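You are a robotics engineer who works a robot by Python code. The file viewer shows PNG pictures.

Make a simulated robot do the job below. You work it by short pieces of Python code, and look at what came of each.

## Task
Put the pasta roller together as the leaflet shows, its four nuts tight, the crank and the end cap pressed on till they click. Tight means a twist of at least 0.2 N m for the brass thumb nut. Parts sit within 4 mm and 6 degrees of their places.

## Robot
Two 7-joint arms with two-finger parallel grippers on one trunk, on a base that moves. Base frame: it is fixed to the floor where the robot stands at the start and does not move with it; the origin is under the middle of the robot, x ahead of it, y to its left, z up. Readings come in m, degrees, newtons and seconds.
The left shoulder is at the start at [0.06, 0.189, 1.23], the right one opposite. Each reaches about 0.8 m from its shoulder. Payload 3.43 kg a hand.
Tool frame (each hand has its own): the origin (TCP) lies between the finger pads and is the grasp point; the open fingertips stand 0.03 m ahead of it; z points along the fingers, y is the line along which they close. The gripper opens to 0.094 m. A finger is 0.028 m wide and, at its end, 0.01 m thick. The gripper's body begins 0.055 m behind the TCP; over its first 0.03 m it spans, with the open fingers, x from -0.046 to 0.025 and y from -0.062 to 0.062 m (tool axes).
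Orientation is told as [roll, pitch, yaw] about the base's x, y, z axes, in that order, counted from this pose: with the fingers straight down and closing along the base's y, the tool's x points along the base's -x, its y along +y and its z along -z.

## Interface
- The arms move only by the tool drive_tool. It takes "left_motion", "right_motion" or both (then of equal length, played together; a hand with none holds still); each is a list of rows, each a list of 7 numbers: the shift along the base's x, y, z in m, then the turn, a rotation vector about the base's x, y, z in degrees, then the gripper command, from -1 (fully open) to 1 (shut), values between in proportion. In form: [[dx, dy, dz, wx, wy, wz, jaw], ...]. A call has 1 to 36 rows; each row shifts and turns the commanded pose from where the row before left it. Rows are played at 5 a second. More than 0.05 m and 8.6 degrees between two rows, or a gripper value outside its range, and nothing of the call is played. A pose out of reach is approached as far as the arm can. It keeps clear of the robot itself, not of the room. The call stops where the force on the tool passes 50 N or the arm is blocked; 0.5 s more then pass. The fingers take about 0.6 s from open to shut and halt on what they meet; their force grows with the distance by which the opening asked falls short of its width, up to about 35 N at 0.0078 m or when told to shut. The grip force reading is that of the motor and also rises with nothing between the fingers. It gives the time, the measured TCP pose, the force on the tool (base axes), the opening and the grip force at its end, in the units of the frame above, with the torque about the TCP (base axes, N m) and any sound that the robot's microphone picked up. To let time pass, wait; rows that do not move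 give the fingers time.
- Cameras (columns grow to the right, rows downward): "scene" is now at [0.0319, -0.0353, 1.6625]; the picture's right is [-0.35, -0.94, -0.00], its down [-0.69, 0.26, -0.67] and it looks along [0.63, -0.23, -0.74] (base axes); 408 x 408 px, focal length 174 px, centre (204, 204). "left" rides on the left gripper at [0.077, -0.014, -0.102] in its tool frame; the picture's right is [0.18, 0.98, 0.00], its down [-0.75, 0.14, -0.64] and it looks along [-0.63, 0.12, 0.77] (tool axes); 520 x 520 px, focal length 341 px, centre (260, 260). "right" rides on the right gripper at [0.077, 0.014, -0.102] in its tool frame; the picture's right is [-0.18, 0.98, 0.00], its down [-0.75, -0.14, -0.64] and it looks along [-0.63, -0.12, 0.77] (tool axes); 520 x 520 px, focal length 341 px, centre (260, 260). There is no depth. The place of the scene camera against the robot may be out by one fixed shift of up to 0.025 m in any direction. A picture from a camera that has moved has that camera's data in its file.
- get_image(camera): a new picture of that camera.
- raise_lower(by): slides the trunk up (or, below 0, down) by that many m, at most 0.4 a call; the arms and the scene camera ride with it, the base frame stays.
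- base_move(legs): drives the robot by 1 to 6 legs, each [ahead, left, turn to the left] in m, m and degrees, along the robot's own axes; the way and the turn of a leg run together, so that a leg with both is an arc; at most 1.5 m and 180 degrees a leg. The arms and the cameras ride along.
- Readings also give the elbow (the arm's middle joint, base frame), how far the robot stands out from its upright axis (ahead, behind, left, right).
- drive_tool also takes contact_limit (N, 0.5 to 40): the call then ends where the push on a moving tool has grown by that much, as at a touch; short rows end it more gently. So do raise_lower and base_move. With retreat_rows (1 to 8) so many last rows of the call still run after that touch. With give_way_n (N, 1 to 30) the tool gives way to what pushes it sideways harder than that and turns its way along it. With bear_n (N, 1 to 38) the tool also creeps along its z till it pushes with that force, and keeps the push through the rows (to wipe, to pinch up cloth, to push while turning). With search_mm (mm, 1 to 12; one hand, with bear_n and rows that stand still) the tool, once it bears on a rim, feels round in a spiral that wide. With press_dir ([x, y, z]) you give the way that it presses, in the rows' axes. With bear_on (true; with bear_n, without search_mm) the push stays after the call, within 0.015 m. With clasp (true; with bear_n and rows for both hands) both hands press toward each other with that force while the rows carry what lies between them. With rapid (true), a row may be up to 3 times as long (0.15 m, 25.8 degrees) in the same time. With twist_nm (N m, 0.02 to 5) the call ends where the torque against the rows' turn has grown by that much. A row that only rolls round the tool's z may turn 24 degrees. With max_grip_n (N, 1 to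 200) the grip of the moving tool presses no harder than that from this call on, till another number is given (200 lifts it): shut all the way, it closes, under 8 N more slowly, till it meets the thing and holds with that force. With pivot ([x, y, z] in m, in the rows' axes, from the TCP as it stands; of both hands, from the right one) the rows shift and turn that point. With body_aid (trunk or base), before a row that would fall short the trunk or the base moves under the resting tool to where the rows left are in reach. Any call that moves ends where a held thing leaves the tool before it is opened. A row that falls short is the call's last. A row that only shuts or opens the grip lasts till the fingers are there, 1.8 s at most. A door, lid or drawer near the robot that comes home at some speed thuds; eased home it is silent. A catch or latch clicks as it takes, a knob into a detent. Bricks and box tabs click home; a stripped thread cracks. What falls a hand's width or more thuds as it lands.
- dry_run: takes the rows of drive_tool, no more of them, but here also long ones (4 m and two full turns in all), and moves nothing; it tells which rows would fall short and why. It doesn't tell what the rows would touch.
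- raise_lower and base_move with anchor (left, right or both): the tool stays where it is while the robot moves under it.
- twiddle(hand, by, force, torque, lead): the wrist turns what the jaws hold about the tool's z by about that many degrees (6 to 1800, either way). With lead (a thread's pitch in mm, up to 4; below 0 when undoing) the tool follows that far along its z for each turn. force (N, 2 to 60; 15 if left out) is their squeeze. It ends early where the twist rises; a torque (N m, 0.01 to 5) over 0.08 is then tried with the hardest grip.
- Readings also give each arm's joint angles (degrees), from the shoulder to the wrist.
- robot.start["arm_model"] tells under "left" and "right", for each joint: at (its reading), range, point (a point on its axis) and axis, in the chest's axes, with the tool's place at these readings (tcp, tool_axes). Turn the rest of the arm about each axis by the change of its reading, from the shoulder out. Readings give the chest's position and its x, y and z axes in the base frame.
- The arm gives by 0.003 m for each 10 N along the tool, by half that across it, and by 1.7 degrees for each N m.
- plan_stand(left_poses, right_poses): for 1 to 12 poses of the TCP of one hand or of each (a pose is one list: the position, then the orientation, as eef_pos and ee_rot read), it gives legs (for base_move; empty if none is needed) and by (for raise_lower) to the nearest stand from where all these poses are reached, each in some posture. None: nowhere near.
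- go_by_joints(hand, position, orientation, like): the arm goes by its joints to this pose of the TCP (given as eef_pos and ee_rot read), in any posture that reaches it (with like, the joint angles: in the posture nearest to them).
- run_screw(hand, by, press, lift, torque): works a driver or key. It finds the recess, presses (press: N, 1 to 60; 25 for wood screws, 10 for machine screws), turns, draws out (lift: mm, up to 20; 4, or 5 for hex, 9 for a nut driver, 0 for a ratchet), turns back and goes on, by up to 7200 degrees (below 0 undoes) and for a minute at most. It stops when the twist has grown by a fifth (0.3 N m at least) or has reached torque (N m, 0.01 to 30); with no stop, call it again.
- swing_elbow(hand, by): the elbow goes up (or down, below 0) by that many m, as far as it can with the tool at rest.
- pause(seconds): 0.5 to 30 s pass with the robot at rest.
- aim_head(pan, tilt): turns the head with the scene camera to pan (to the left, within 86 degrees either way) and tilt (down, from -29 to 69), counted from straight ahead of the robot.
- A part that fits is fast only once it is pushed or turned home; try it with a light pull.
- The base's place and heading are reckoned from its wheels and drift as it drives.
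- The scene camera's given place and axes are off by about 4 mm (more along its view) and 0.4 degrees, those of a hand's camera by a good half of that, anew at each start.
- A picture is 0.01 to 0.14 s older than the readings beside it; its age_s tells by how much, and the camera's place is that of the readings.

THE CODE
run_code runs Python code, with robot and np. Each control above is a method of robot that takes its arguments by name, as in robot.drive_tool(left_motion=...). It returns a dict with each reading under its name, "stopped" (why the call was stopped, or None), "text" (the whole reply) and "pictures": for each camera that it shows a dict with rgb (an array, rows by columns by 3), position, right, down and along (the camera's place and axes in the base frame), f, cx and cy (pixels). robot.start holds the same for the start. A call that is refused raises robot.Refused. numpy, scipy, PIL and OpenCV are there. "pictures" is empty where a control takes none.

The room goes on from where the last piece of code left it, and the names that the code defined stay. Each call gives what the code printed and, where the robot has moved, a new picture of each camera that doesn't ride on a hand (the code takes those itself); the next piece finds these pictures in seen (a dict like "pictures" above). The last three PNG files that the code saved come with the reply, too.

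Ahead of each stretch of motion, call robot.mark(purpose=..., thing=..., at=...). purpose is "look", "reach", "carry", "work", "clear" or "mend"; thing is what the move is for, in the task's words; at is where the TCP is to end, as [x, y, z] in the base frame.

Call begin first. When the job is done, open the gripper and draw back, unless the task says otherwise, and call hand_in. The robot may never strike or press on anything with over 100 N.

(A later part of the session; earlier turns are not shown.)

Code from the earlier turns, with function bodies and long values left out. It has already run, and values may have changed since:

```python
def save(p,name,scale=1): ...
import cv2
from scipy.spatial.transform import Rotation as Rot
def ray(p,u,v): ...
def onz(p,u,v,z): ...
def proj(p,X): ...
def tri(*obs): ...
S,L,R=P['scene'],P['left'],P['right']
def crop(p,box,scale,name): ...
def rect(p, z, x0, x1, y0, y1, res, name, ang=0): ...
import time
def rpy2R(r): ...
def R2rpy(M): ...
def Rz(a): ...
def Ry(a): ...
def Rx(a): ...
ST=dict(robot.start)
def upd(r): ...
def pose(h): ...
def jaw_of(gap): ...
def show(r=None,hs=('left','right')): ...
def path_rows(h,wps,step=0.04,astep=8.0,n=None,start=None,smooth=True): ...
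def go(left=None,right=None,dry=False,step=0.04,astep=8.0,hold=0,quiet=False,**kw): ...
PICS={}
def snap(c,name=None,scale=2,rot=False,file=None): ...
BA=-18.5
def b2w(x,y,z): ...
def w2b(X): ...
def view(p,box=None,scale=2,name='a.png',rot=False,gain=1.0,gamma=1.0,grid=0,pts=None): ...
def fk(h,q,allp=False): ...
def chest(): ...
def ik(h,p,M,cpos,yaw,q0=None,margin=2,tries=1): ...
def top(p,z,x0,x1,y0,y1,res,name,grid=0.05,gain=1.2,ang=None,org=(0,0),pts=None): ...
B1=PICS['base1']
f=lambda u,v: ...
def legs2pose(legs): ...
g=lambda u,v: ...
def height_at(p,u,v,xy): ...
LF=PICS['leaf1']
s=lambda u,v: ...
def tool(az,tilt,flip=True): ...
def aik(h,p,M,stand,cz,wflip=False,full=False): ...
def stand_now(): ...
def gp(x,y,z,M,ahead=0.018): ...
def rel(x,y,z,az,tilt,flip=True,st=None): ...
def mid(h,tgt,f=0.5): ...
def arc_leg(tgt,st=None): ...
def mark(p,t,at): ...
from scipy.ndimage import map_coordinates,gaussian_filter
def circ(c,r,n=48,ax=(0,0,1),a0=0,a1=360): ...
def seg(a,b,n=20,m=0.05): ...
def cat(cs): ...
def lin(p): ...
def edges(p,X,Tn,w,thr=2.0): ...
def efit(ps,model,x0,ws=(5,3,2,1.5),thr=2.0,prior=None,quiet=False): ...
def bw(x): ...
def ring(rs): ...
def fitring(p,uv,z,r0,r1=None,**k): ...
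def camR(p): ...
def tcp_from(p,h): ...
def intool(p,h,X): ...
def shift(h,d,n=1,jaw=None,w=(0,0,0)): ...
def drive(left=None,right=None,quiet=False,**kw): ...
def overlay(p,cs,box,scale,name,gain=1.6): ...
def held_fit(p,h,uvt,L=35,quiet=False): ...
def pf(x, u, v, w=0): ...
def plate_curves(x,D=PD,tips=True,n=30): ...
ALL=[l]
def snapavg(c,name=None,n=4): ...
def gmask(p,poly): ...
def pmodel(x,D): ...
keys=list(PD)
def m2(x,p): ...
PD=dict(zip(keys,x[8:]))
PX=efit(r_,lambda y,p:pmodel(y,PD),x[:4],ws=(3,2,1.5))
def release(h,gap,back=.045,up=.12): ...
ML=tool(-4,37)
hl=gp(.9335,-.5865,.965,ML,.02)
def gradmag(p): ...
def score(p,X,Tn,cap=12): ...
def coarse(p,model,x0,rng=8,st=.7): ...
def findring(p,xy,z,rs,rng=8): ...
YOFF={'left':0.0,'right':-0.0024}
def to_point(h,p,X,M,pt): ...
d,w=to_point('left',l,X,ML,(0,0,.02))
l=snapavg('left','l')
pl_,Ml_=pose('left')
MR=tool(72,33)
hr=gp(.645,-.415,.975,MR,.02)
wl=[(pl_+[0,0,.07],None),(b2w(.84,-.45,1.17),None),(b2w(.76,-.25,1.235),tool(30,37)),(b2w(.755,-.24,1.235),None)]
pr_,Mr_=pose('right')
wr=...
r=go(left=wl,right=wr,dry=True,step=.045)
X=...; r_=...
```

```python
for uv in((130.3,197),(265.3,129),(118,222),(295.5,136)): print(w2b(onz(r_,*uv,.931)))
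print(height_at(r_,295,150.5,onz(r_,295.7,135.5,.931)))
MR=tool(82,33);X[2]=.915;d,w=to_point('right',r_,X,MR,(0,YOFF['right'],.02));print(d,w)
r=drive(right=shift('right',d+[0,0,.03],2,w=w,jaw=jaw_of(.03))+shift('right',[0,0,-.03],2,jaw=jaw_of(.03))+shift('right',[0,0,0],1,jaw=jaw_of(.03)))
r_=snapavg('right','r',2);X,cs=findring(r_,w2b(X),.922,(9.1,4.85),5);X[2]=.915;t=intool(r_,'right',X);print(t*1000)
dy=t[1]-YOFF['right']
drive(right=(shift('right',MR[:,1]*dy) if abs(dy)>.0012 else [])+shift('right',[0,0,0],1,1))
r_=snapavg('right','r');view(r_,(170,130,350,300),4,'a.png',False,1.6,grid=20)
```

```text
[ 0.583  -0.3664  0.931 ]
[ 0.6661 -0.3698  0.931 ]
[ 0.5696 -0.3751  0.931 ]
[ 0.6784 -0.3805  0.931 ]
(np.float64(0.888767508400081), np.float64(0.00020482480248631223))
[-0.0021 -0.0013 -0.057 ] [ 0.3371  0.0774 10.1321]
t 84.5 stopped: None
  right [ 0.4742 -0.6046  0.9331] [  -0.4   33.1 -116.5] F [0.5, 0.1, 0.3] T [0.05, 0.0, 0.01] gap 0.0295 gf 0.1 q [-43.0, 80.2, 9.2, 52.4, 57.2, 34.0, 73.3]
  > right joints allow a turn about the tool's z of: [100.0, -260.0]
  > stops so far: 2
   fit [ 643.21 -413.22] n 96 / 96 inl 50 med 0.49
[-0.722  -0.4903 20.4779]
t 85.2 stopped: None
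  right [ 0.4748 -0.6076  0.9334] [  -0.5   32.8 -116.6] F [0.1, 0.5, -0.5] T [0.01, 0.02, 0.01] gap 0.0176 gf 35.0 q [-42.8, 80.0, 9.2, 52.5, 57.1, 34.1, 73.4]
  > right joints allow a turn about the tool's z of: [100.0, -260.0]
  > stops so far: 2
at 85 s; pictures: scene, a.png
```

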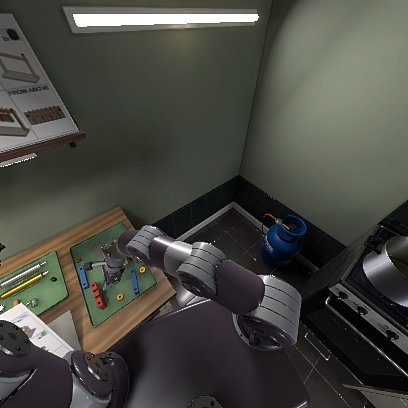

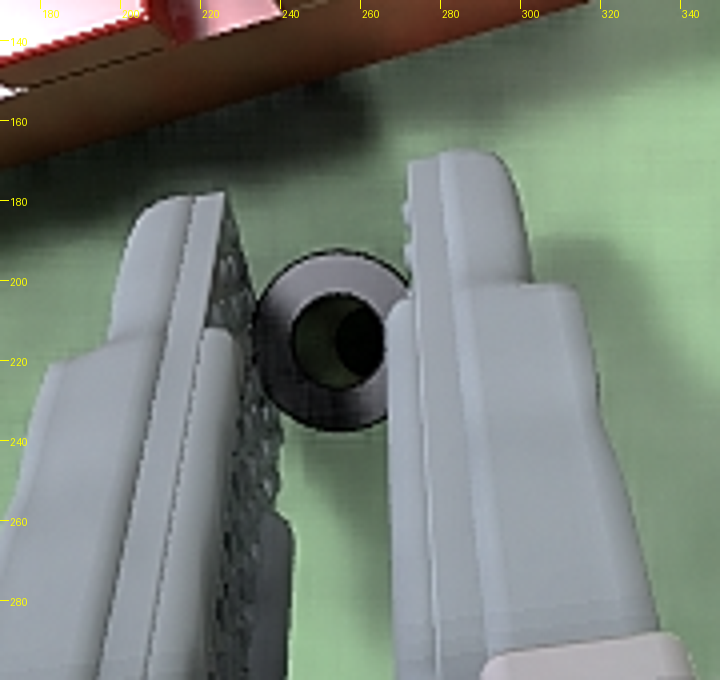

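```python
tl=rel(.53,.25,1.23,32,37);tr=rel(.46,-.13,1.23,52,33)
pl_,Ml_=pose('left');pr_,Mr_=pose('right')
wr=[(pr_+[0,0,.07],None),(b2w(.58,-.6,1.15),None),tr];wl=[(pl_,None),(pl_+b2w(0,-.01,0),None),tl]
r=go(left=wl,right=wr,dry=True)
if 'every row' in r['text']:
    mark('carry','spacers',b2w(.73,.576,.93))
    go(left=wl,right=wr,quiet=True)
    a=(0.13,-0.38,0);b=(0.185,0.345,0)
    r=upd(robot.base_move(legs=[arc_leg(a),arc_leg(b,a)]));show(r);print(stand_now())
    l=snapavg('left','l');r_=snapavg('right','r')
    x,m=held_fit(l,'left',(261,216.5));hl_=m(x,l);x2,m=held_fit(r_,'right',(254.5,214.5));hr_=m(x2,r_)
    overlay(l,hl_,(100,60,420,340),3.5,'a.png',2.2);overlay(r_,hr_,(215,175,295,250),7,'b.png',2)
```

```text
15 rows; every row is in reach
t 94.7 stopped: None
  left [0.8653 0.3355 1.2298] [   0.1   37.2 -166.6] F [0.1, -0.1, -0.3] T [0.03, 0.01, -0.04] gap 0.0179 gf 35.1 q [0.3, 16.8, 15.2, 106.9, -66.9, 20.1, -88.1]
  right [ 0.6739 -0.0044  1.2307] [   0.1   33.5 -146.8] F [-0.1, -0.4, 0.2] T [0.05, 0.01, 0.01] gap 0.0176 gf 34.9 q [5.1, 8.4, 19.1, 112.9, 57.1, 33.3, 75.7]
  > stops so far: 2
(np.float64(0.18631450674318215), np.float64(0.3404095835564045), -0.10000000000000142)
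   fit [ 723.5   600.49 1218.94    0.75   -1.65] n 105 / 144 inl 82 med 0.25
left top in tool [ 3.6811  0.3907 14.539 ] bottom [-17.3948  -0.248   42.4746] tilt deg [ 0.4296 -0.9446]
   fit [ 645.05  220.27 1218.01   -1.07    0.94] n 108 / 144 inl 84 med 0.22
right top in tool [ 3.5785 -2.4809 16.2654] bottom [-15.7809  -2.0914  45.4212] tilt deg [-0.6112  0.5392]
at 95 s; pictures: scene, a.png, b.png
```

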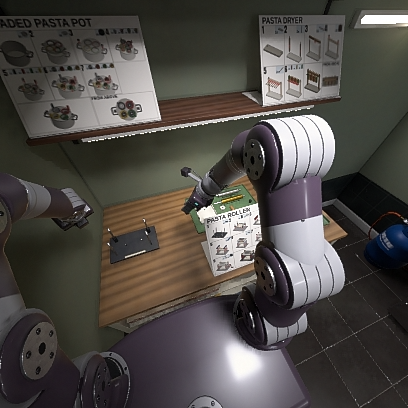

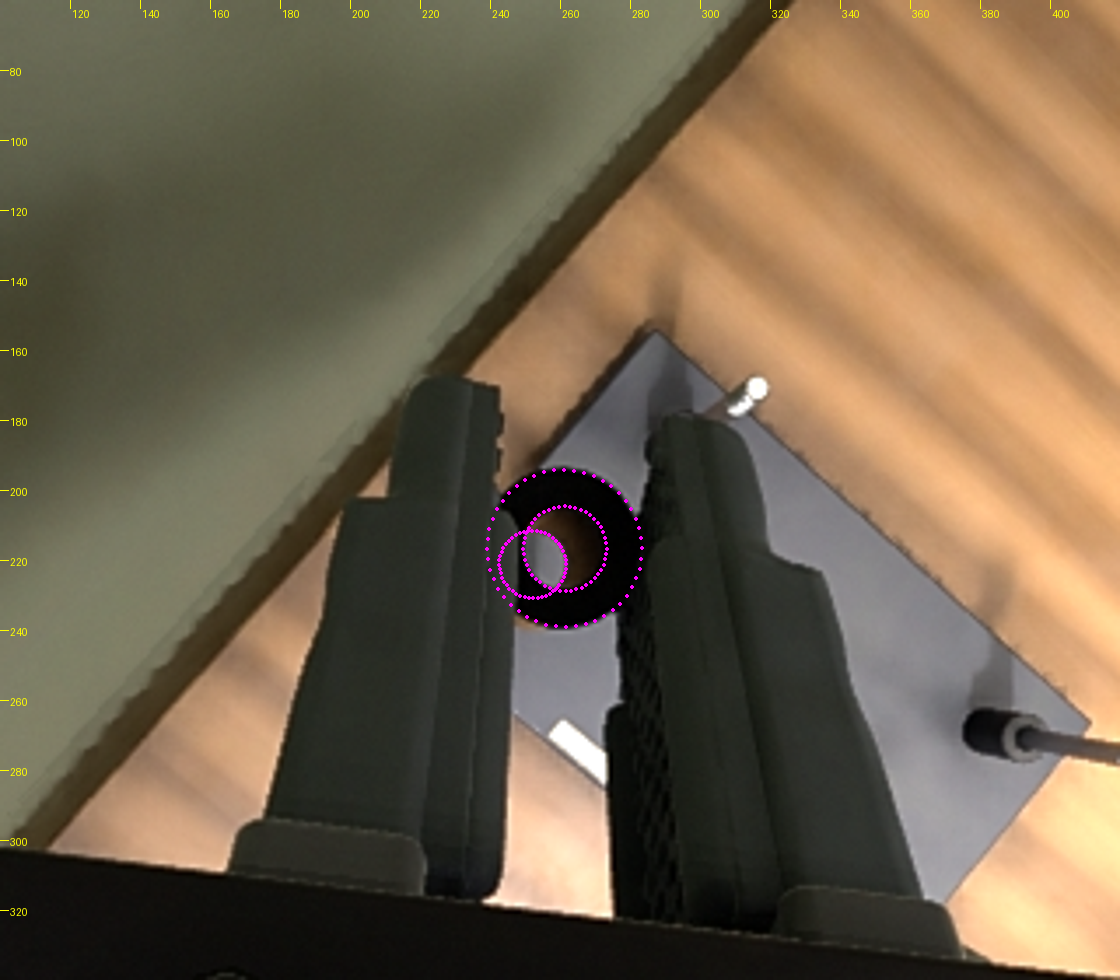

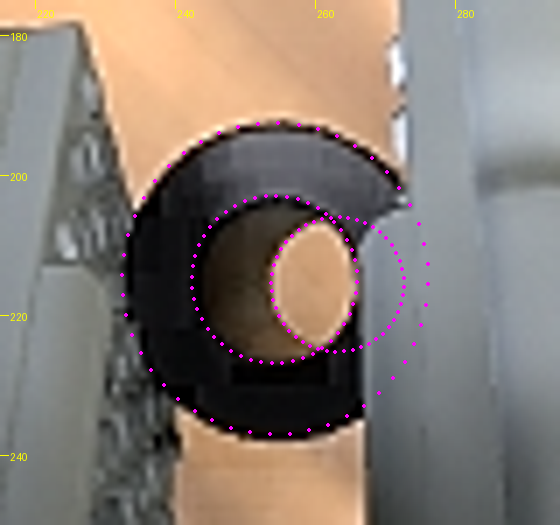

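```python
def handmask(p,h,gap,extra=None,dil=3):
    a,B=tcp_from(p,h);m=np.zeros((520,520),np.uint8);yo=YOFF[h]
    def box(x0,x1,y0,y1,z0,z1):
        P_=np.array([[x,y+yo,z] for x in(x0,x1) for y in(y0,y1) for z in(z0,z1)])
        cv2.fillConvexPoly(m,cv2.convexHull(proj(p,a+P_@B.T).round().astype(np.int32)),1)
    for s in(-1,1):
        box(-.014,.014,s*(gap/2-.001),s*(gap/2+.012),.012,.031);box(-.014,.014,s*(gap/2-.002),s*(gap/2+.019),-.055,.014)
    cv2.fillPoly(m,[np.array([(0,292),(520,335),(520,520),(0,520)] if h=='left' else [(0,335),(520,280),(520,520),(0,520)],np.int32)],1)
    if extra is not None: cv2.fillConvexPoly(m,cv2.convexHull(proj(p,extra).round().astype(np.int32)),1)
    p['mask']=cv2.dilate(m,np.ones((2*dil+1,2*dil+1),np.uint8))>0
PD.update(hx=74.0,l0=-72.8)
def fitplate(p,x0,rng=10,model=None,ws=(2,1.5,1.2)):
    m=model or (lambda y,p:pmodel(y,PD))
    best=None
    for dyaw in((0,-1,1) if rng>5 else (0,)):
        x=np.array(x0,float);x[2]+=dyaw;x=coarse(p,m,x,rng,1.0);s=score(p,*m(x,p))
        if best is None or s>best[0]: best=(s,x)
    return efit(p,m,best[1],ws=ws,prior=[0,0,0,.3])
botL=np.array([-17.39,-.25,42.47])/1000;botR=np.array([-15.78,-2.09,45.42])/1000
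handmask(l,'left',.018,hl_[0]);PX=fitplate(l,PX);overlay(l,pmodel(PX,PD),(100,100,480,340),3,'a.png',2.0)
ML=tool(30,37)
tip=pf(PX,-PD['rx'],PD['ry'],PD['H']);print(w2b(tip))
d,w=to_point('left',l,tip+[0,0,.012],ML,botL);print(d,w)
tgt=pose('left')[0]+d
r=go(left=[(tgt,ML),(tgt-[0,0,.135],ML)],dry=True)
```

```text
fit [779.63 494.4    0.12 896.63] n 95 / 234 inl 77 med 0.18
[0.7376 0.5786 1.0184]
[ 0.0065 -0.0256 -0.1535] [-0.0191  0.1634 -1.7152]
8 rows; every row is in reach
at 95 s; pictures: scene, a.png
```

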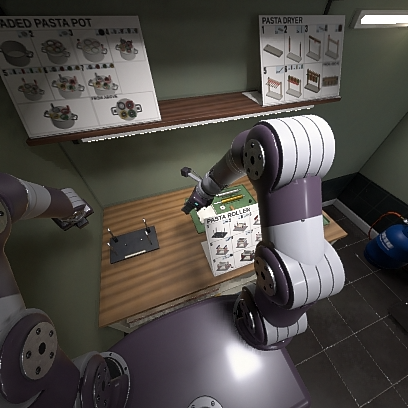

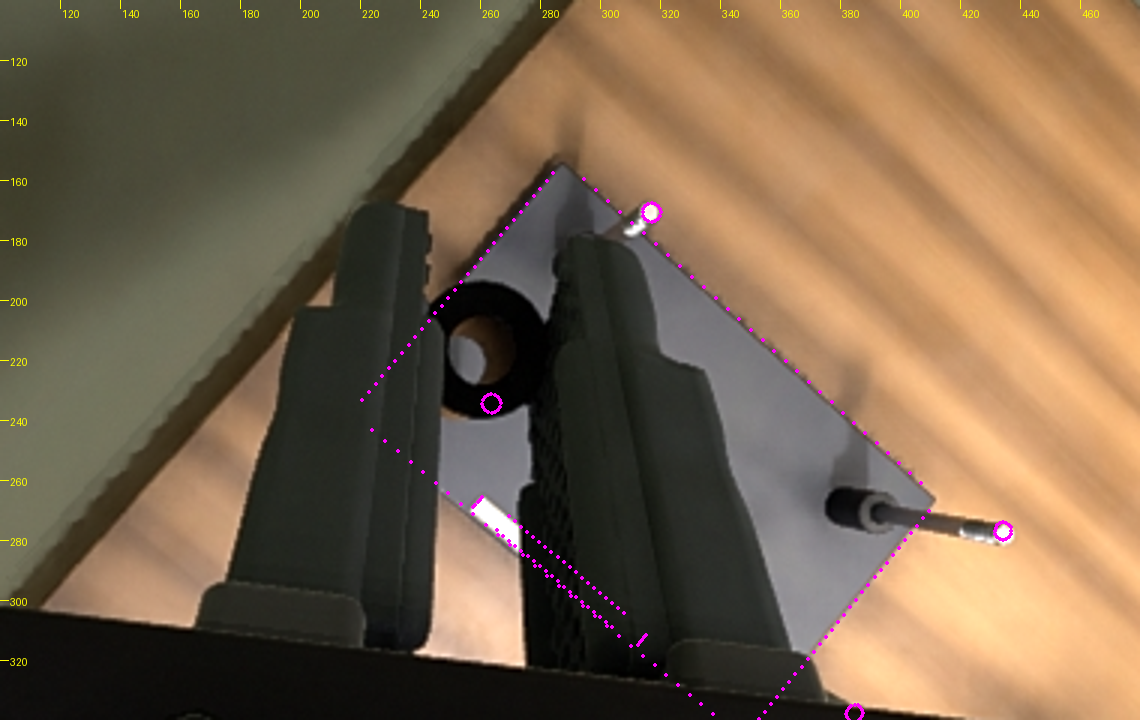

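```python
mark('carry','spacer',tgt-[0,0,.135])
go(left=[(tgt+[0,0,.03],ML),(tgt,ML)],hold=1)
def hover_check(h,bot,sx,sy,gap=.018):
    global PX
    p=snapavg(h);a,B=tcp_from(p,h)
    handmask(p,h,gap,circ(a+B@bot+[0,0,.035],.009)[0]);PX=fitplate(p,PX,4)
    tip=pf(PX,sx*PD['rx'],sy*PD['ry'],PD['H']);d=tip-(a+B@bot);print('offset',w2b(d)*1000,'tip px',proj(p,tip),'bottom px',proj(p,a+B@bot))
    overlay(p,pmodel(PX,PD),(100,0,460,330),2.5,'a.png',2.0);view(p,(220,175,300,250),8,'b.png',False,2.2,grid=10,pts=circ(tip,.0031,12)[0])
    return p,d
l,d=hover_check('left',botL,-1,1)
```

```text
t 96.8 stopped: None
  left [0.8724 0.3098 1.0778] [   0.1   37.1 -168.2] F [0.1, 0.1, -0.1] T [0.03, -0.01, 0.01] gap 0.0179 gf 35.0 q [-2.9, 23.3, 49.4, 80.4, -105.1, 20.0, -46.2]
  > left joints allow a turn about the tool's z of: [140.0, -270.0]
  > stops so far: 2
   fit [779.55 493.99   0.08 896.55] n 82 / 234 inl 71 med 0.12
offset [ -1.8401  -0.1623 -12.9135] tip px [248.2274 225.4268] bottom px [252.2256 221.2821]
at 97 s; pictures: scene, a.png, b.png
```

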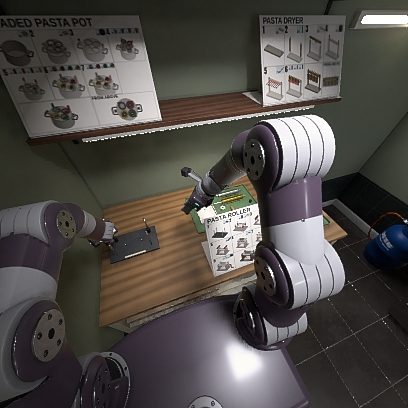

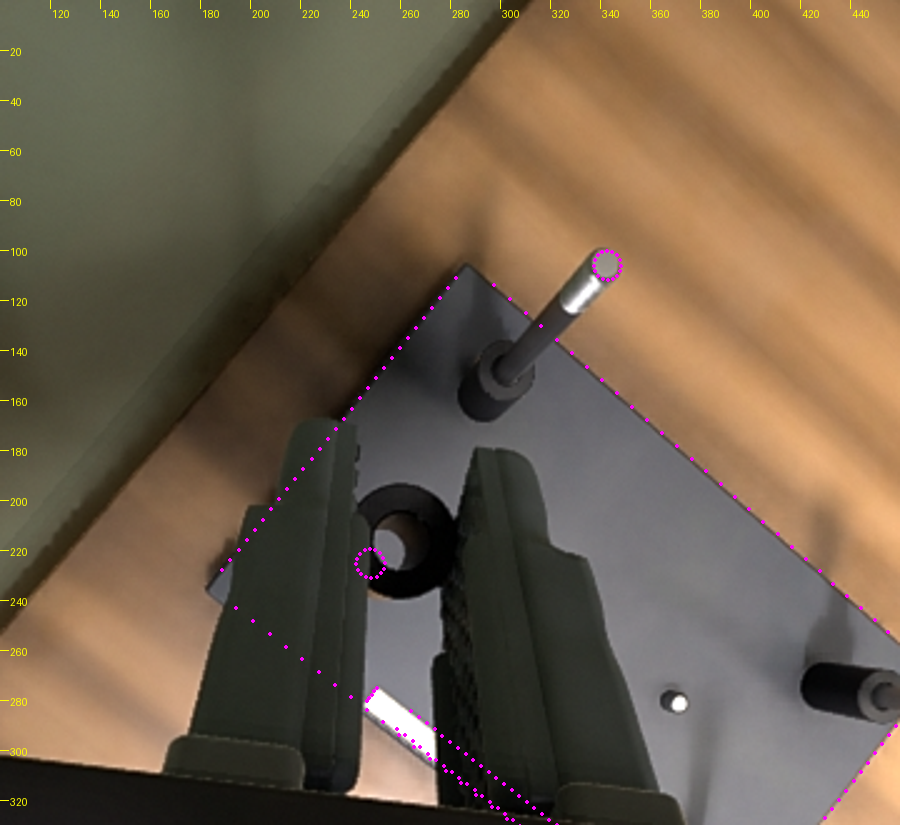

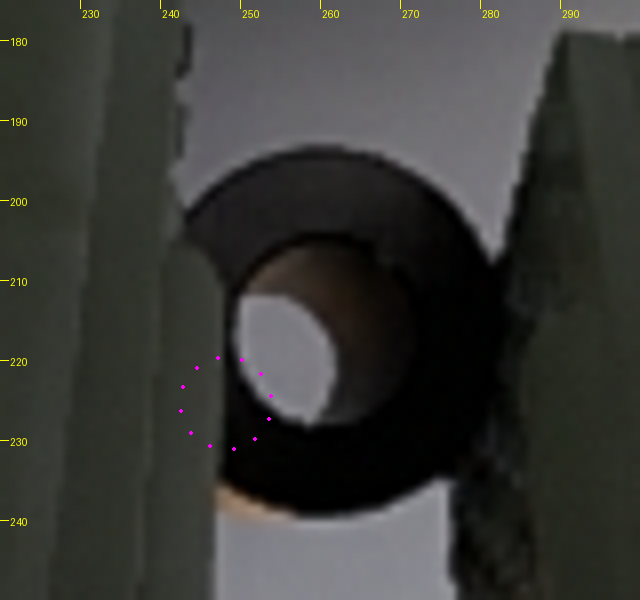

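```python
for i,p in enumerate(ALL): print(i,p.get('cam'),p.get('t'),w2b(p['position']))
def cyl_sil(p,c0,c1,r,n=10):
    c0=np.array(c0);c1=np.array(c1);ax=(c1-c0)/np.linalg.norm(c1-c0);v=p['position']-c0;v-=ax*(v@ax);D=np.linalg.norm(v);v/=D;u=np.cross(ax,v)
    s=r/D;return [seg(c0+r*(s*v+k*np.sqrt(1-s*s)*u),c1+r*(s*v+k*np.sqrt(1-s*s)*u),n) for k in(-1,1)]
def pmodel2(x,D,p,z0=45):
    cs=[];hx,hy=D['hx'],D['hy'];c=[(-hx,-hy),(-hx,hy),(hx,hy),(hx,-hy)]
    for i in range(4): cs.append(seg(pf(x,*c[i]),pf(x,*c[(i+1)%4]),16))
    c=[(D['l0'],-D['ly']),(D['l0'],D['ly']),(D['l1'],D['ly']),(D['l1'],-D['ly'])]
    for i in (1,2,3): cs.append(seg(pf(x,*c[i],.3),pf(x,*c[(i+1)%4],.3),(0,4,14,4)[i],.15))
    for a in(-1,1):
        for b in(-1,1):
            cs.append(circ(pf(x,a*D['rx'],b*D['ry'],D['H']),.0031,16))
            cs+=cyl_sil(p,pf(x,a*D['rx'],b*D['ry'],z0),pf(x,a*D['rx'],b*D['ry'],D['H']-3),.004,8)
    return cat(cs)
view(l,(300,85,370,155),10,'a.png',False,2,grid=10,pts=pmodel2(PX,PD,l)[0])
```

```text
0 None None [0.799 0.577 1.071]
1 right 51.4 [0.8293 0.3881 1.2015]
2 right 52.1 [0.8247 0.3937 1.1981]
3 right 58.6 [0.8245 0.3932 1.0705]
4 left 72.2 [ 0.7121 -0.467   1.3599]
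5 right 72.2 [ 0.5252 -0.8486  1.3557]
6 left 74.9 [ 0.9232 -0.5735  1.109 ]
7 left 78.7 [ 0.9248 -0.5727  1.0602]
8 right 83.3 [ 0.6597 -0.4163  1.1163]
9 right 84.5 [ 0.6579 -0.4166  1.06  ]
10 right 85.2 [ 0.6572 -0.4179  1.0608]
11 left 94.7 [0.7057 0.6065 1.3561]
12 right 94.7 [0.6551 0.2071 1.3572]
13 left 96.8 [0.7224 0.5844 1.2034]
at 97 s; pictures: a.png
```

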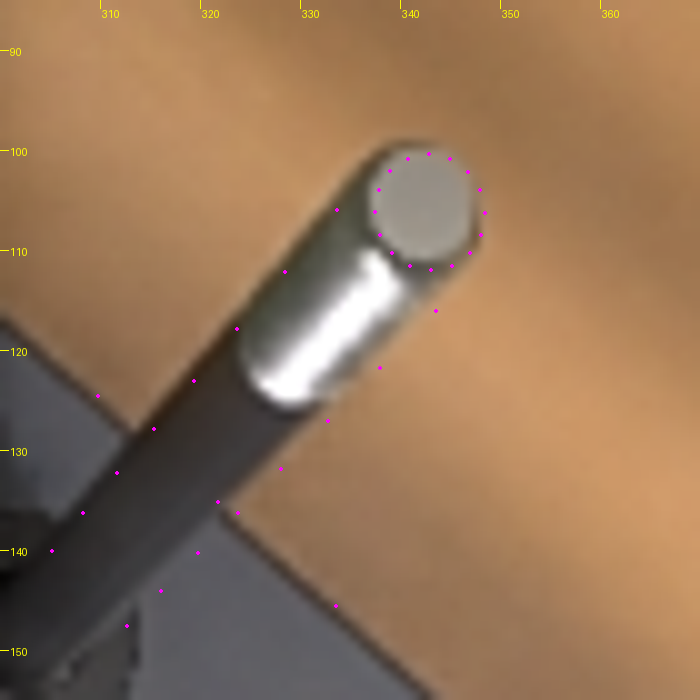

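```python
use=[(0,[771.5,491,0.1,897]),(1,[771.6,490,.1,897]),(2,[770.9,490,0,897.3]),(3,[771.5,490,0,897]),(11,[779.6,494.4,.1,896.6]),(12,[780,494,.1,897]),(13,[779.5,494,.1,896.5])]
pics=[ALL[i] for i,_ in use]+[B1];x0s=[x for _,x in use]+[[768.9,496.4,.97,896.5]]
for (i,_),p in zip(use,pics):
    h=p.get('cam') or 'left';a,B=tcp_from(p,h)
    handmask(p,h,.018,circ(a+B@np.array([.006,YOFF[h],.015]),.0095)[0])
def tiltpts(X,x,p,t):
    Q=Rot.from_rotvec(np.radians([t[0],t[1],0])).as_matrix();return (X[0]-p['position'])@Q.T+p['position'],X[1]@Q.T
x0s=[list(fitplate(p,x,5,lambda y,p:pmodel2(y,PD,p))) for p,x in zip(pics,x0s)]
def mj(x,p):
    k=[i for i,q in enumerate(pics) if q is p][0];D=dict(zip(keys,x[:8]));y=x[8+6*k:14+6*k]
    return tiltpts(pmodel2(y[:4],D,p),y,p,y[4:])
x0=[PD[k] for k in keys]+sum([x+[0,0] for x in x0s],[])
t0=time.time()
xj=efit(pics,mj,x0,ws=(3,2,1.5),prior=[0]*8+[0,0,0,.7,3,3]*len(pics),quiet=True)
print(time.time()-t0,dict(zip(keys,xj[:8].round(2))));print(xj[8:].reshape(-1,6))
overlay(l,mj(xj,l),(200,80,400,330),5,'a.png',2)
```

```text
fit [773.58 489.74   0.49 898.78] n 29 / 214 inl 29 med 0.1
   fit [771.17 490.24   0.13 896.54] n 86 / 214 inl 65 med 0.2
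   fit [770.01 491.24  -0.02 895.4 ] n 76 / 214 inl 60 med 0.13
   fit [771.37 491.38  -0.2  896.9 ] n 29 / 214 inl 27 med 0.15
   fit [778.09 494.88   0.04 899.45] n 98 / 214 inl 74 med 0.31
   fit [777.33 494.85  -0.46 896.37] n 77 / 214 inl 65 med 0.14
   fit [778.55 494.8   -0.11 898.2 ] n 75 / 214 inl 52 med 0.39
   fit [766.32 496.48   1.23 898.02] n 143 / 214 inl 117 med 0.22
196.5459849834442 {'hx': np.float64(73.54), 'hy': np.float64(120.25), 'rx': np.float64(42.32), 'ry': np.float64(85.65), 'H': np.float64(120.55), 'l0': np.float64(-1925422.86), 'l1': np.float64(-65.06), 'ly': np.float64(-226.12)}
[[772.6072 488.2099   0.4817 900.811    0.0519  -0.2367]
 [768.4798 492.3631   0.0988 895.4683  -0.3481  -0.3766]
 [768.2236 491.9107  -0.0633 895.4478  -0.2573  -0.3225]
 [771.0478 492.5111   0.0209 896.8702  -0.2427  -0.1049]
 [775.4501 491.9831   0.1438 895.7826   0.0451  -0.5945]
 [778.3666 495.6924  -0.5985 897.6045  -0.0167   0.0703]
 [778.1758 493.5964   0.0192 897.5916  -0.1253  -0.1766]
 [773.6678 500.6204   1.0401 897.8541  -0.3317   0.5783]]
at 97 s; pictures: a.png
```

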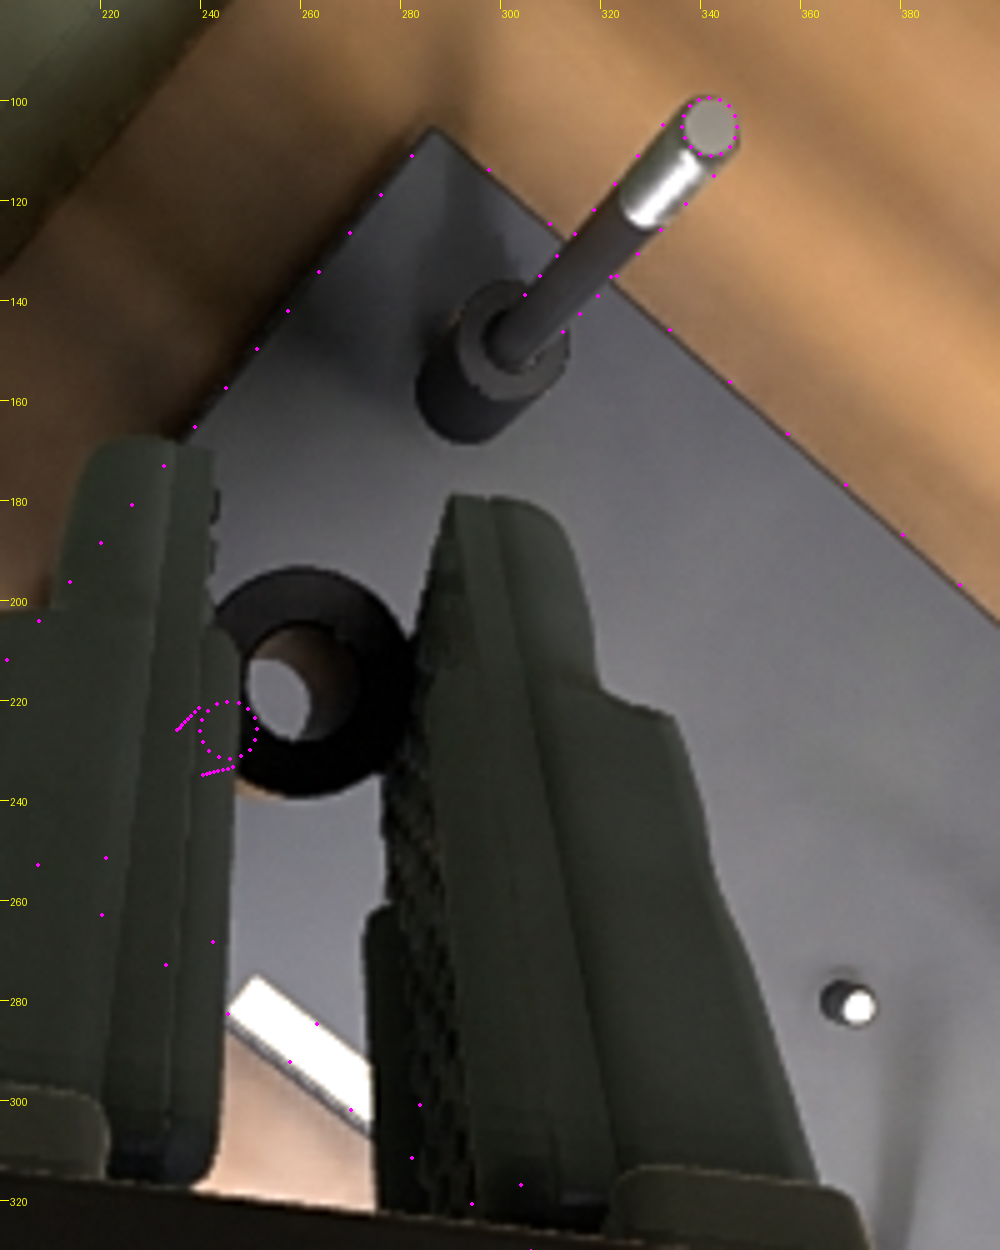

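```python
PD=dict(hx=74.2,hy=119.8,rx=42.3,ry=85.6,H=121.,l0=-73.,l1=-65.,ly=50.2)
a,B=tcp_from(l,'left');d=onz(l,245,226.3,1.0185)-(a+B@botL);print(w2b(d)*1000);d[2]=-.006
drive(left=shift('left',d,2))
l=snapavg('left','l');view(l,(220,175,300,250),8,'b.png',False,2.2,grid=10)
```

```text
[ -3.3211   0.9214 -12.7303]
t 97.6 stopped: None
  left [0.8711 0.3139 1.07  ] [   0.1   37.1 -168.2] F [-0.2, 0.3, -1.1] T [-0.01, -0.04, -0.07] gap 0.0179 gf 35.1 q [-2.5, 22.8, 51.7, 79.1, -107.3, 20.0, -44.3]
  > left joints allow a turn about the tool's z of: [150.0, -270.0]
  > stops so far: 2
at 98 s; pictures: scene, b.png
```

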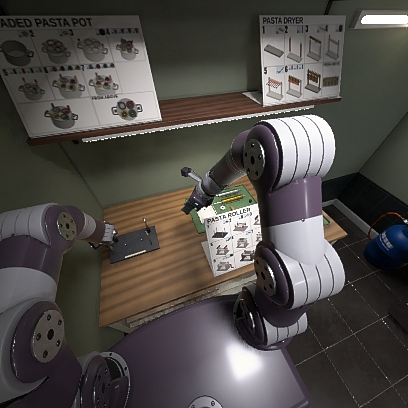

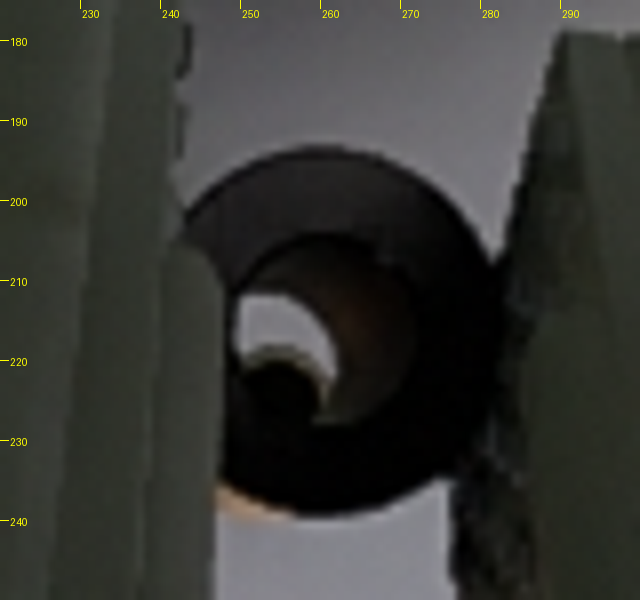

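```python
a,B=tcp_from(l,'left');bot=a+B@botL;d=onz(l,253.8,225.7,1.0175)-bot;print(w2b(d)*1000,bot[2]);d[2]=0
r=drive(left=shift('left',d)+shift('left',[0,0,-(bot[2]-.905)],12)+shift('left',[0,0,-.014],5),contact_limit=7)
l=snapavg('left','l',2);a,B=tcp_from(l,'left');print(w2b(a+B@botL));view(l,(0,0,520,340),1.5,'a.png',False,2)
```

```text
[-0.4672 -2.4104 -8.0676] 1.0255675733902834
t 103.9 stopped: stopped in row 17 (left hand): the force on the tool changed by as much as was asked; the commanded pose now lies on the row's line, as far along as the tool got
  left [0.8696 0.3106 0.9456] [   0.    36.9 -168.7] F [0.2, 1.2, 0.3] T [0.0, 0.03, 0.0] gap 0.0179 gf 35.4 q [-2.8, 40.6, 64.5, 54.6, -121.6, 22.5, -29.2]
  > left joints allow a turn about the tool's z of: [160.0, -240.0]
  > stops so far: 2
  > stopped in row 17 (left hand): the force on the tool changed by as much as was asked; the commanded pose now lies on the row's line, as far along as the tool got
[0.7366 0.5784 0.9016]
at 104 s; pictures: scene, a.png
```

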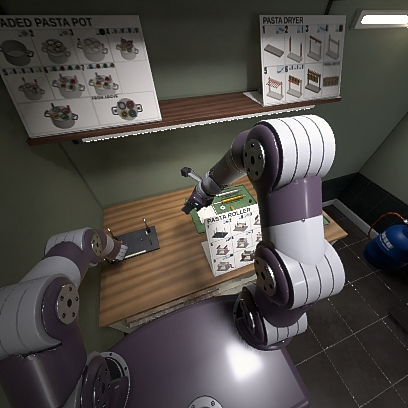

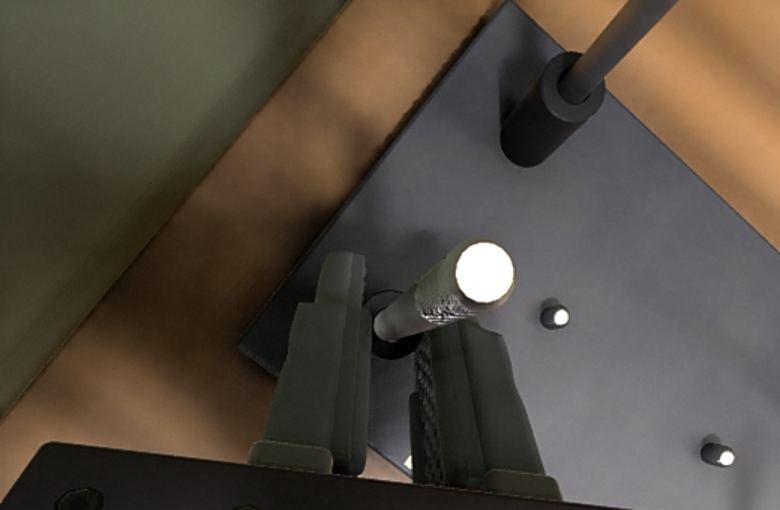

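```python
MR=tool(50,33);tip=b2w(.7366,.407,1.018)
d,w=to_point('right',r_,tip+[0,0,.010],MR,botR);tgt=pose('right')[0]+d
tl=rel(.42,.22,1.23,25,33)
mark('clear','spacer',tl[0])
wl=release('left',.034,.04,.10)+[(b2w(.65,.56,1.17),None),tl]
wr=[(b2w(.65,.225,1.225),None),(b2w(.66,.24,1.22),None),(b2w(.67,.27,1.21),None),(b2w(.71,.36,1.13),MR),(tgt,MR)]
r=go(left=wl,right=wr,dry=True)
if 'every row' in r['text']:
    mark('carry','spacer',tgt-[0,0,.13])
    go(left=wl,right=wr,hold=2)
    r_,d=hover_check('right',botR,-1,-1)
```

```text
10 rows; every row is in reach
t 107.7 stopped: None
  left [0.7513 0.3392 1.2316] [  -0.1   33.1 -173.4] F [0.0, -0.3, 0.7] T [0.01, 0.01, 0.01] gap 0.0336 gf 0.0 q [-3.6, -0.7, 17.5, 128.7, -73.5, 16.0, -82.3]
  right [0.819  0.1455 1.0746] [  -0.2   32.7 -148.6] F [-0.4, -0.1, -1.1] T [0.0, 0.01, -0.02] gap 0.0172 gf 35.0 q [-21.4, 43.3, 22.5, 80.6, 75.1, 15.6, 80.7]
  > left joints allow a turn about the tool's z of: [100.0, -270.0]
  > right joints allow a turn about the tool's z of: [100.0, -300.0]
  > stops so far: 2
   fit [777.19 494.68  -0.35 895.14] n 116 / 234 inl 94 med 0.15
offset [ -2.3431   0.9218 -12.6663] tip px [261.2674 217.7081] bottom px [263.2243 215.6608]
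at 108 s; pictures: scene, a.png, b.png
```

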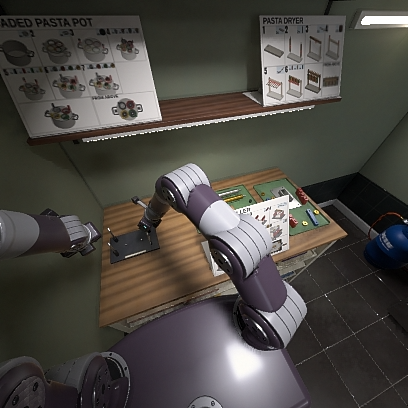

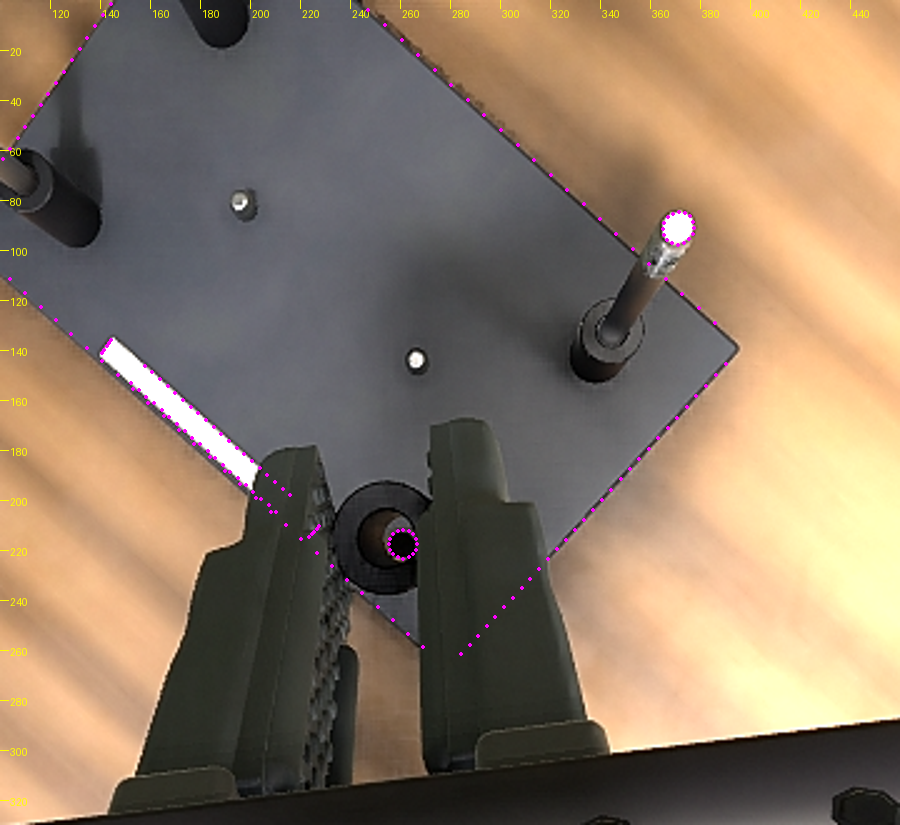

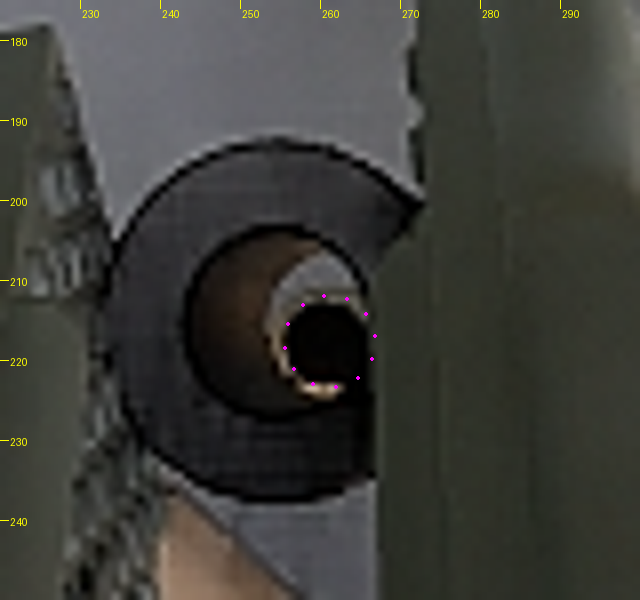

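```python
a,B=tcp_from(r_,'right');bot=a+B@botR;d[2]=-.003
r=drive(right=shift('right',d)+shift('right',[0,0,-(bot[2]-.003-.903)],12)+shift('right',[0,0,-.014],5),contact_limit=7)
r_=snapavg('right','r',2);a,B=tcp_from(r_,'right');print(w2b(a+B@botR));view(r_,(0,0,520,340),2,'a.png',False,2,grid=20)
view(ALL[12],(340,100,520,340),5,'b.png',False,1.0,grid=20)
top(ALL[12],0.90,0.68,0.98,-0.05,0.22,0.0003,'c.png',0.02,1.0);
```

```text
t 114.1 stopped: stopped in row 17 (right hand): the force on the tool changed by as much as was asked; the commanded pose now lies on the row's line, as far along as the tool got
  right [0.8176 0.1479 0.9451] [   0.    33.  -148.4] F [2.0, -0.7, 0.4] T [0.01, 0.03, 0.04] gap 0.0172 gf 35.1 q [-21.6, 55.7, 42.0, 53.8, 95.0, 15.1, 60.2]
  > right joints allow a turn about the tool's z of: [140.0, -290.0]
  > stops so far: 2
  > stopped in row 17 (right hand): the force on the tool changed by as much as was asked; the commanded pose now lies on the row's line, as far along as the tool got
[0.7334 0.4105 0.8993]
at 114 s; pictures: scene, a.png, b.png, c.png
```

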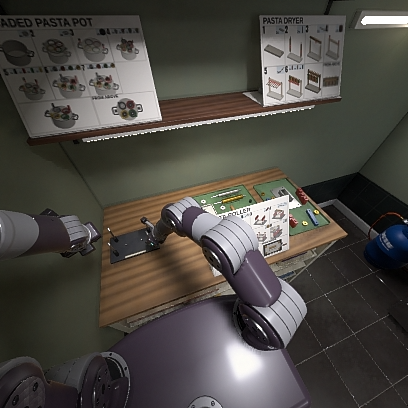

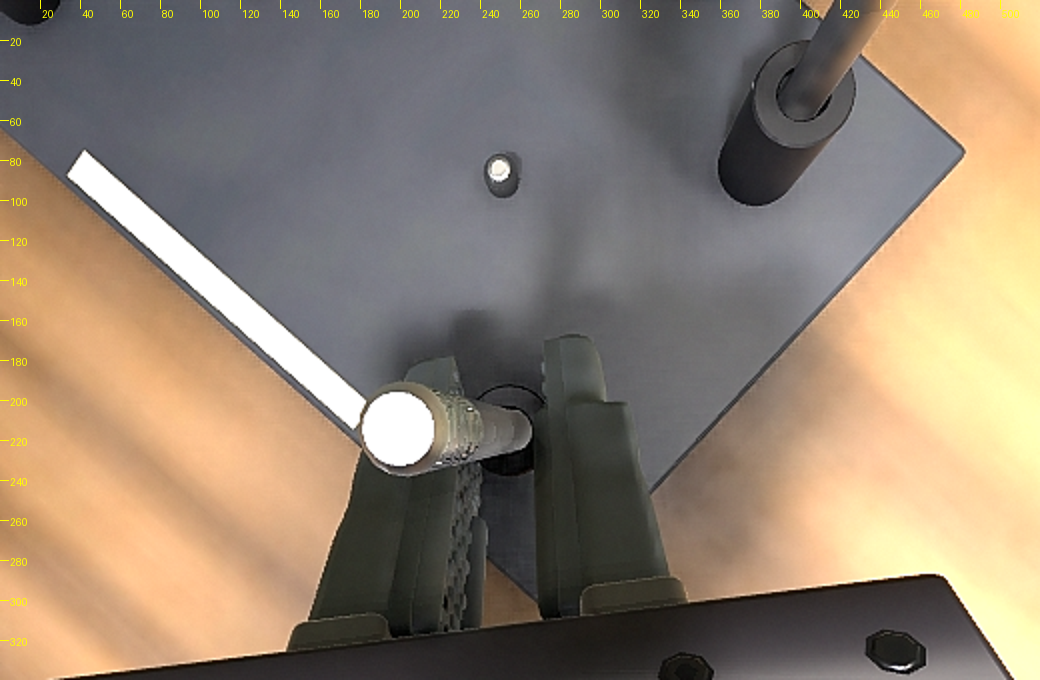

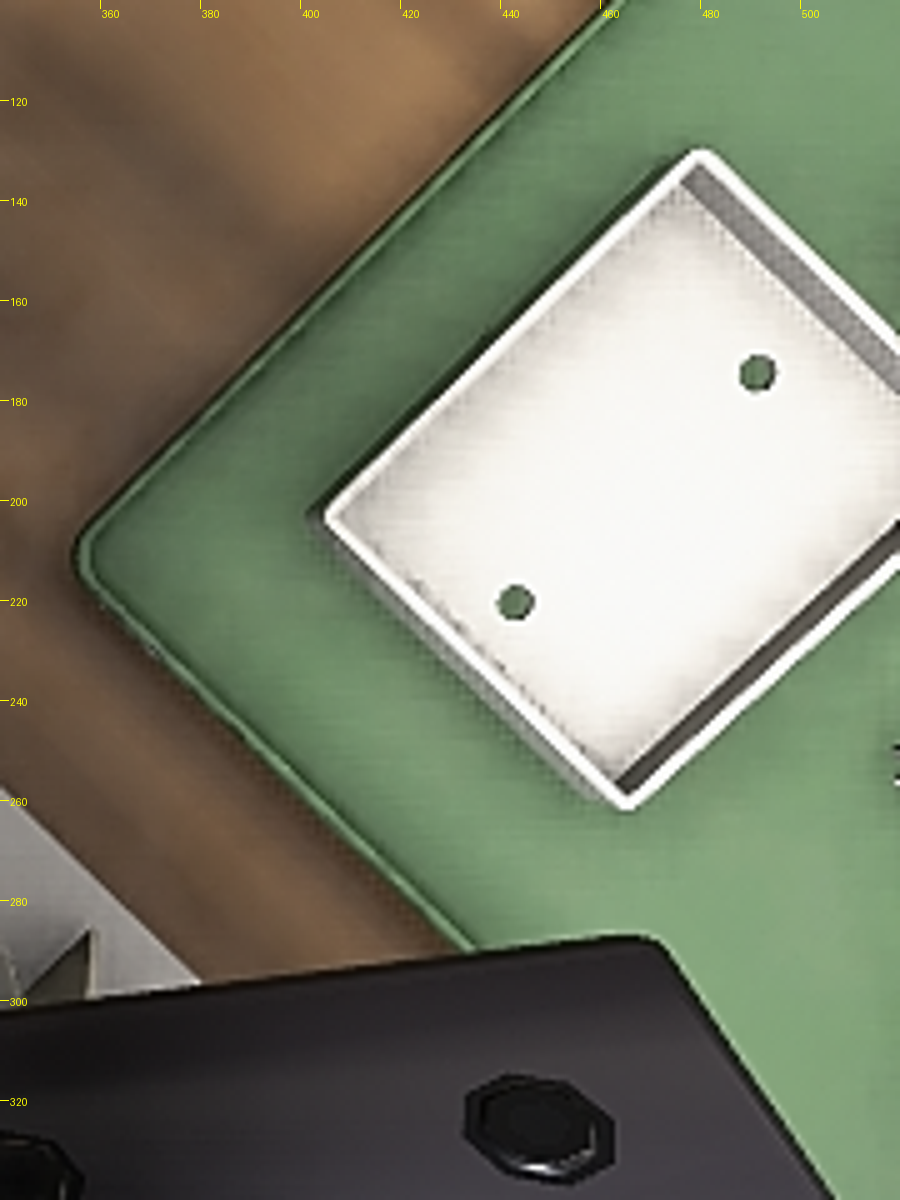

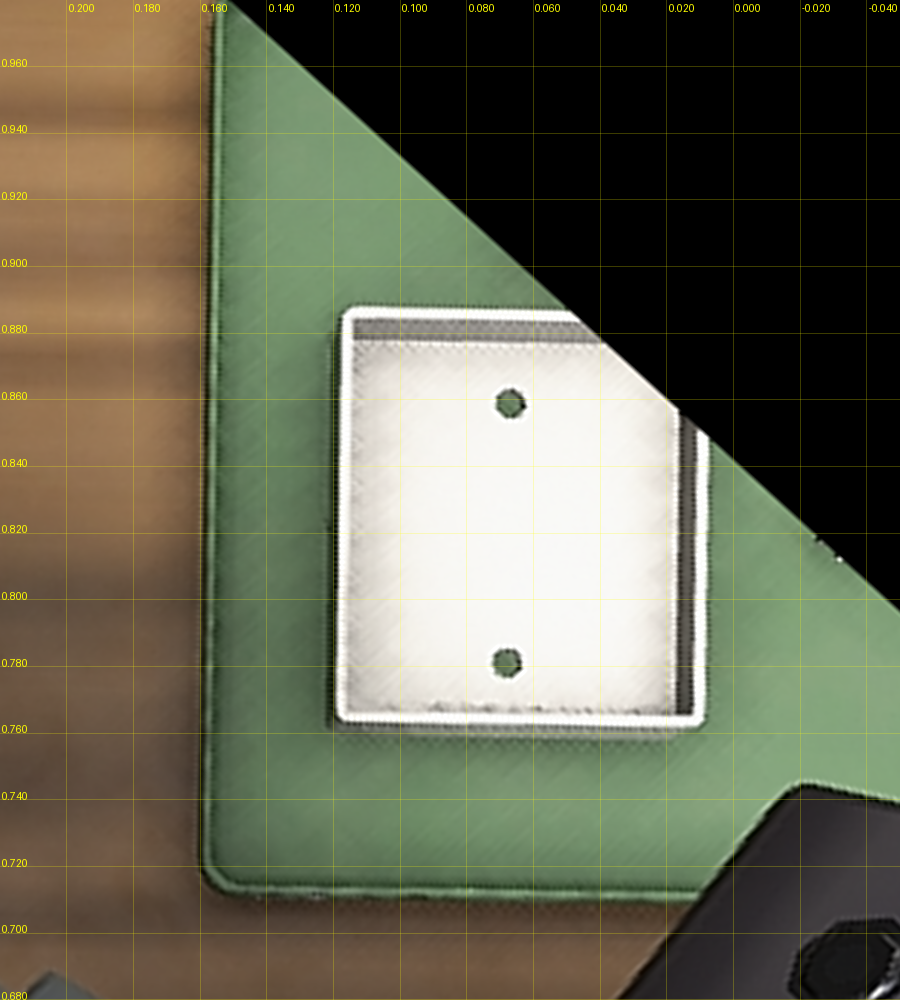

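```python
p=PICS['t2a'];br=w2b(onz(p,123,297,.886));print('BR',br)
o,d=ray(p,101,172);o=w2b(o);d=w2b(d);print('TR',o+d*(br[1]-o[1])/d[1],o+d*(br[1]-.003-o[1])/d[1])
print(w2b(tri((p,101,172),(LF,*f(947,545)))[0]) if False else '')
o,d=ray(LF,*f(85,471));o=w2b(o);d=w2b(d);print('TL',[o+d*(y-o[1])/d[1] for y in(.155,.16,.165)],[o+d*(x-o[0])/d[0] for x in(.62,.63,.64)])
print('BL',w2b(onz(L,285,217.5,.886)),'BR',w2b(onz(R,253,166,.886)))
def armpts(h,q=None,stand=None,cz=None):
    q=ST[h+'_joint angles'] if q is None else q
    if stand is None: c,C=chest()
    else: c=b2w(stand[0],stand[1],cz);C=Rz(BA+stand[2])
    p_,M_,pts=fk(h,q,True);return [c+C@x for x in pts+[p_]]
s_=snapavg('scene','s');pts=armpts('right');print([w2b(x).round(3) for x in pts])
cs=cat(sum([cyl_sil(s_,pts[i],pts[i+1],r) for i,r in((1,.07),(2,.06),(3,.05),(4,.04),(5,.04))],[]))
overlay(s_,cs,(110,170,330,370),5,'a.png',1.3)
```

```text
BR [ 0.4716 -0.2489  0.886 ]
TR [ 0.623  -0.2489  1.1197] [ 0.6232 -0.2519  1.1279]

TL [array([0.6062, 0.155 , 1.1492]), array([0.6145, 0.16  , 1.1467]), array([0.6229, 0.165 , 1.1442])] [array([0.62  , 0.1633, 1.1451]), array([0.63  , 0.1693, 1.1421]), array([0.64  , 0.1753, 1.1391])]
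BL [0.467  0.1582 0.886 ] BR [ 0.4708 -0.2628  0.886 ]
[array([0.243, 0.154, 1.208]), array([0.244, 0.154, 1.308]), array([0.366, 0.202, 1.397]), array([0.508, 0.258, 1.341]), array([0.575, 0.284, 1.281]), array([0.656, 0.316, 1.12 ]), array([0.681, 0.345, 1.061]), array([0.728, 0.401, 0.948])]
at 114 s; pictures: a.png
```

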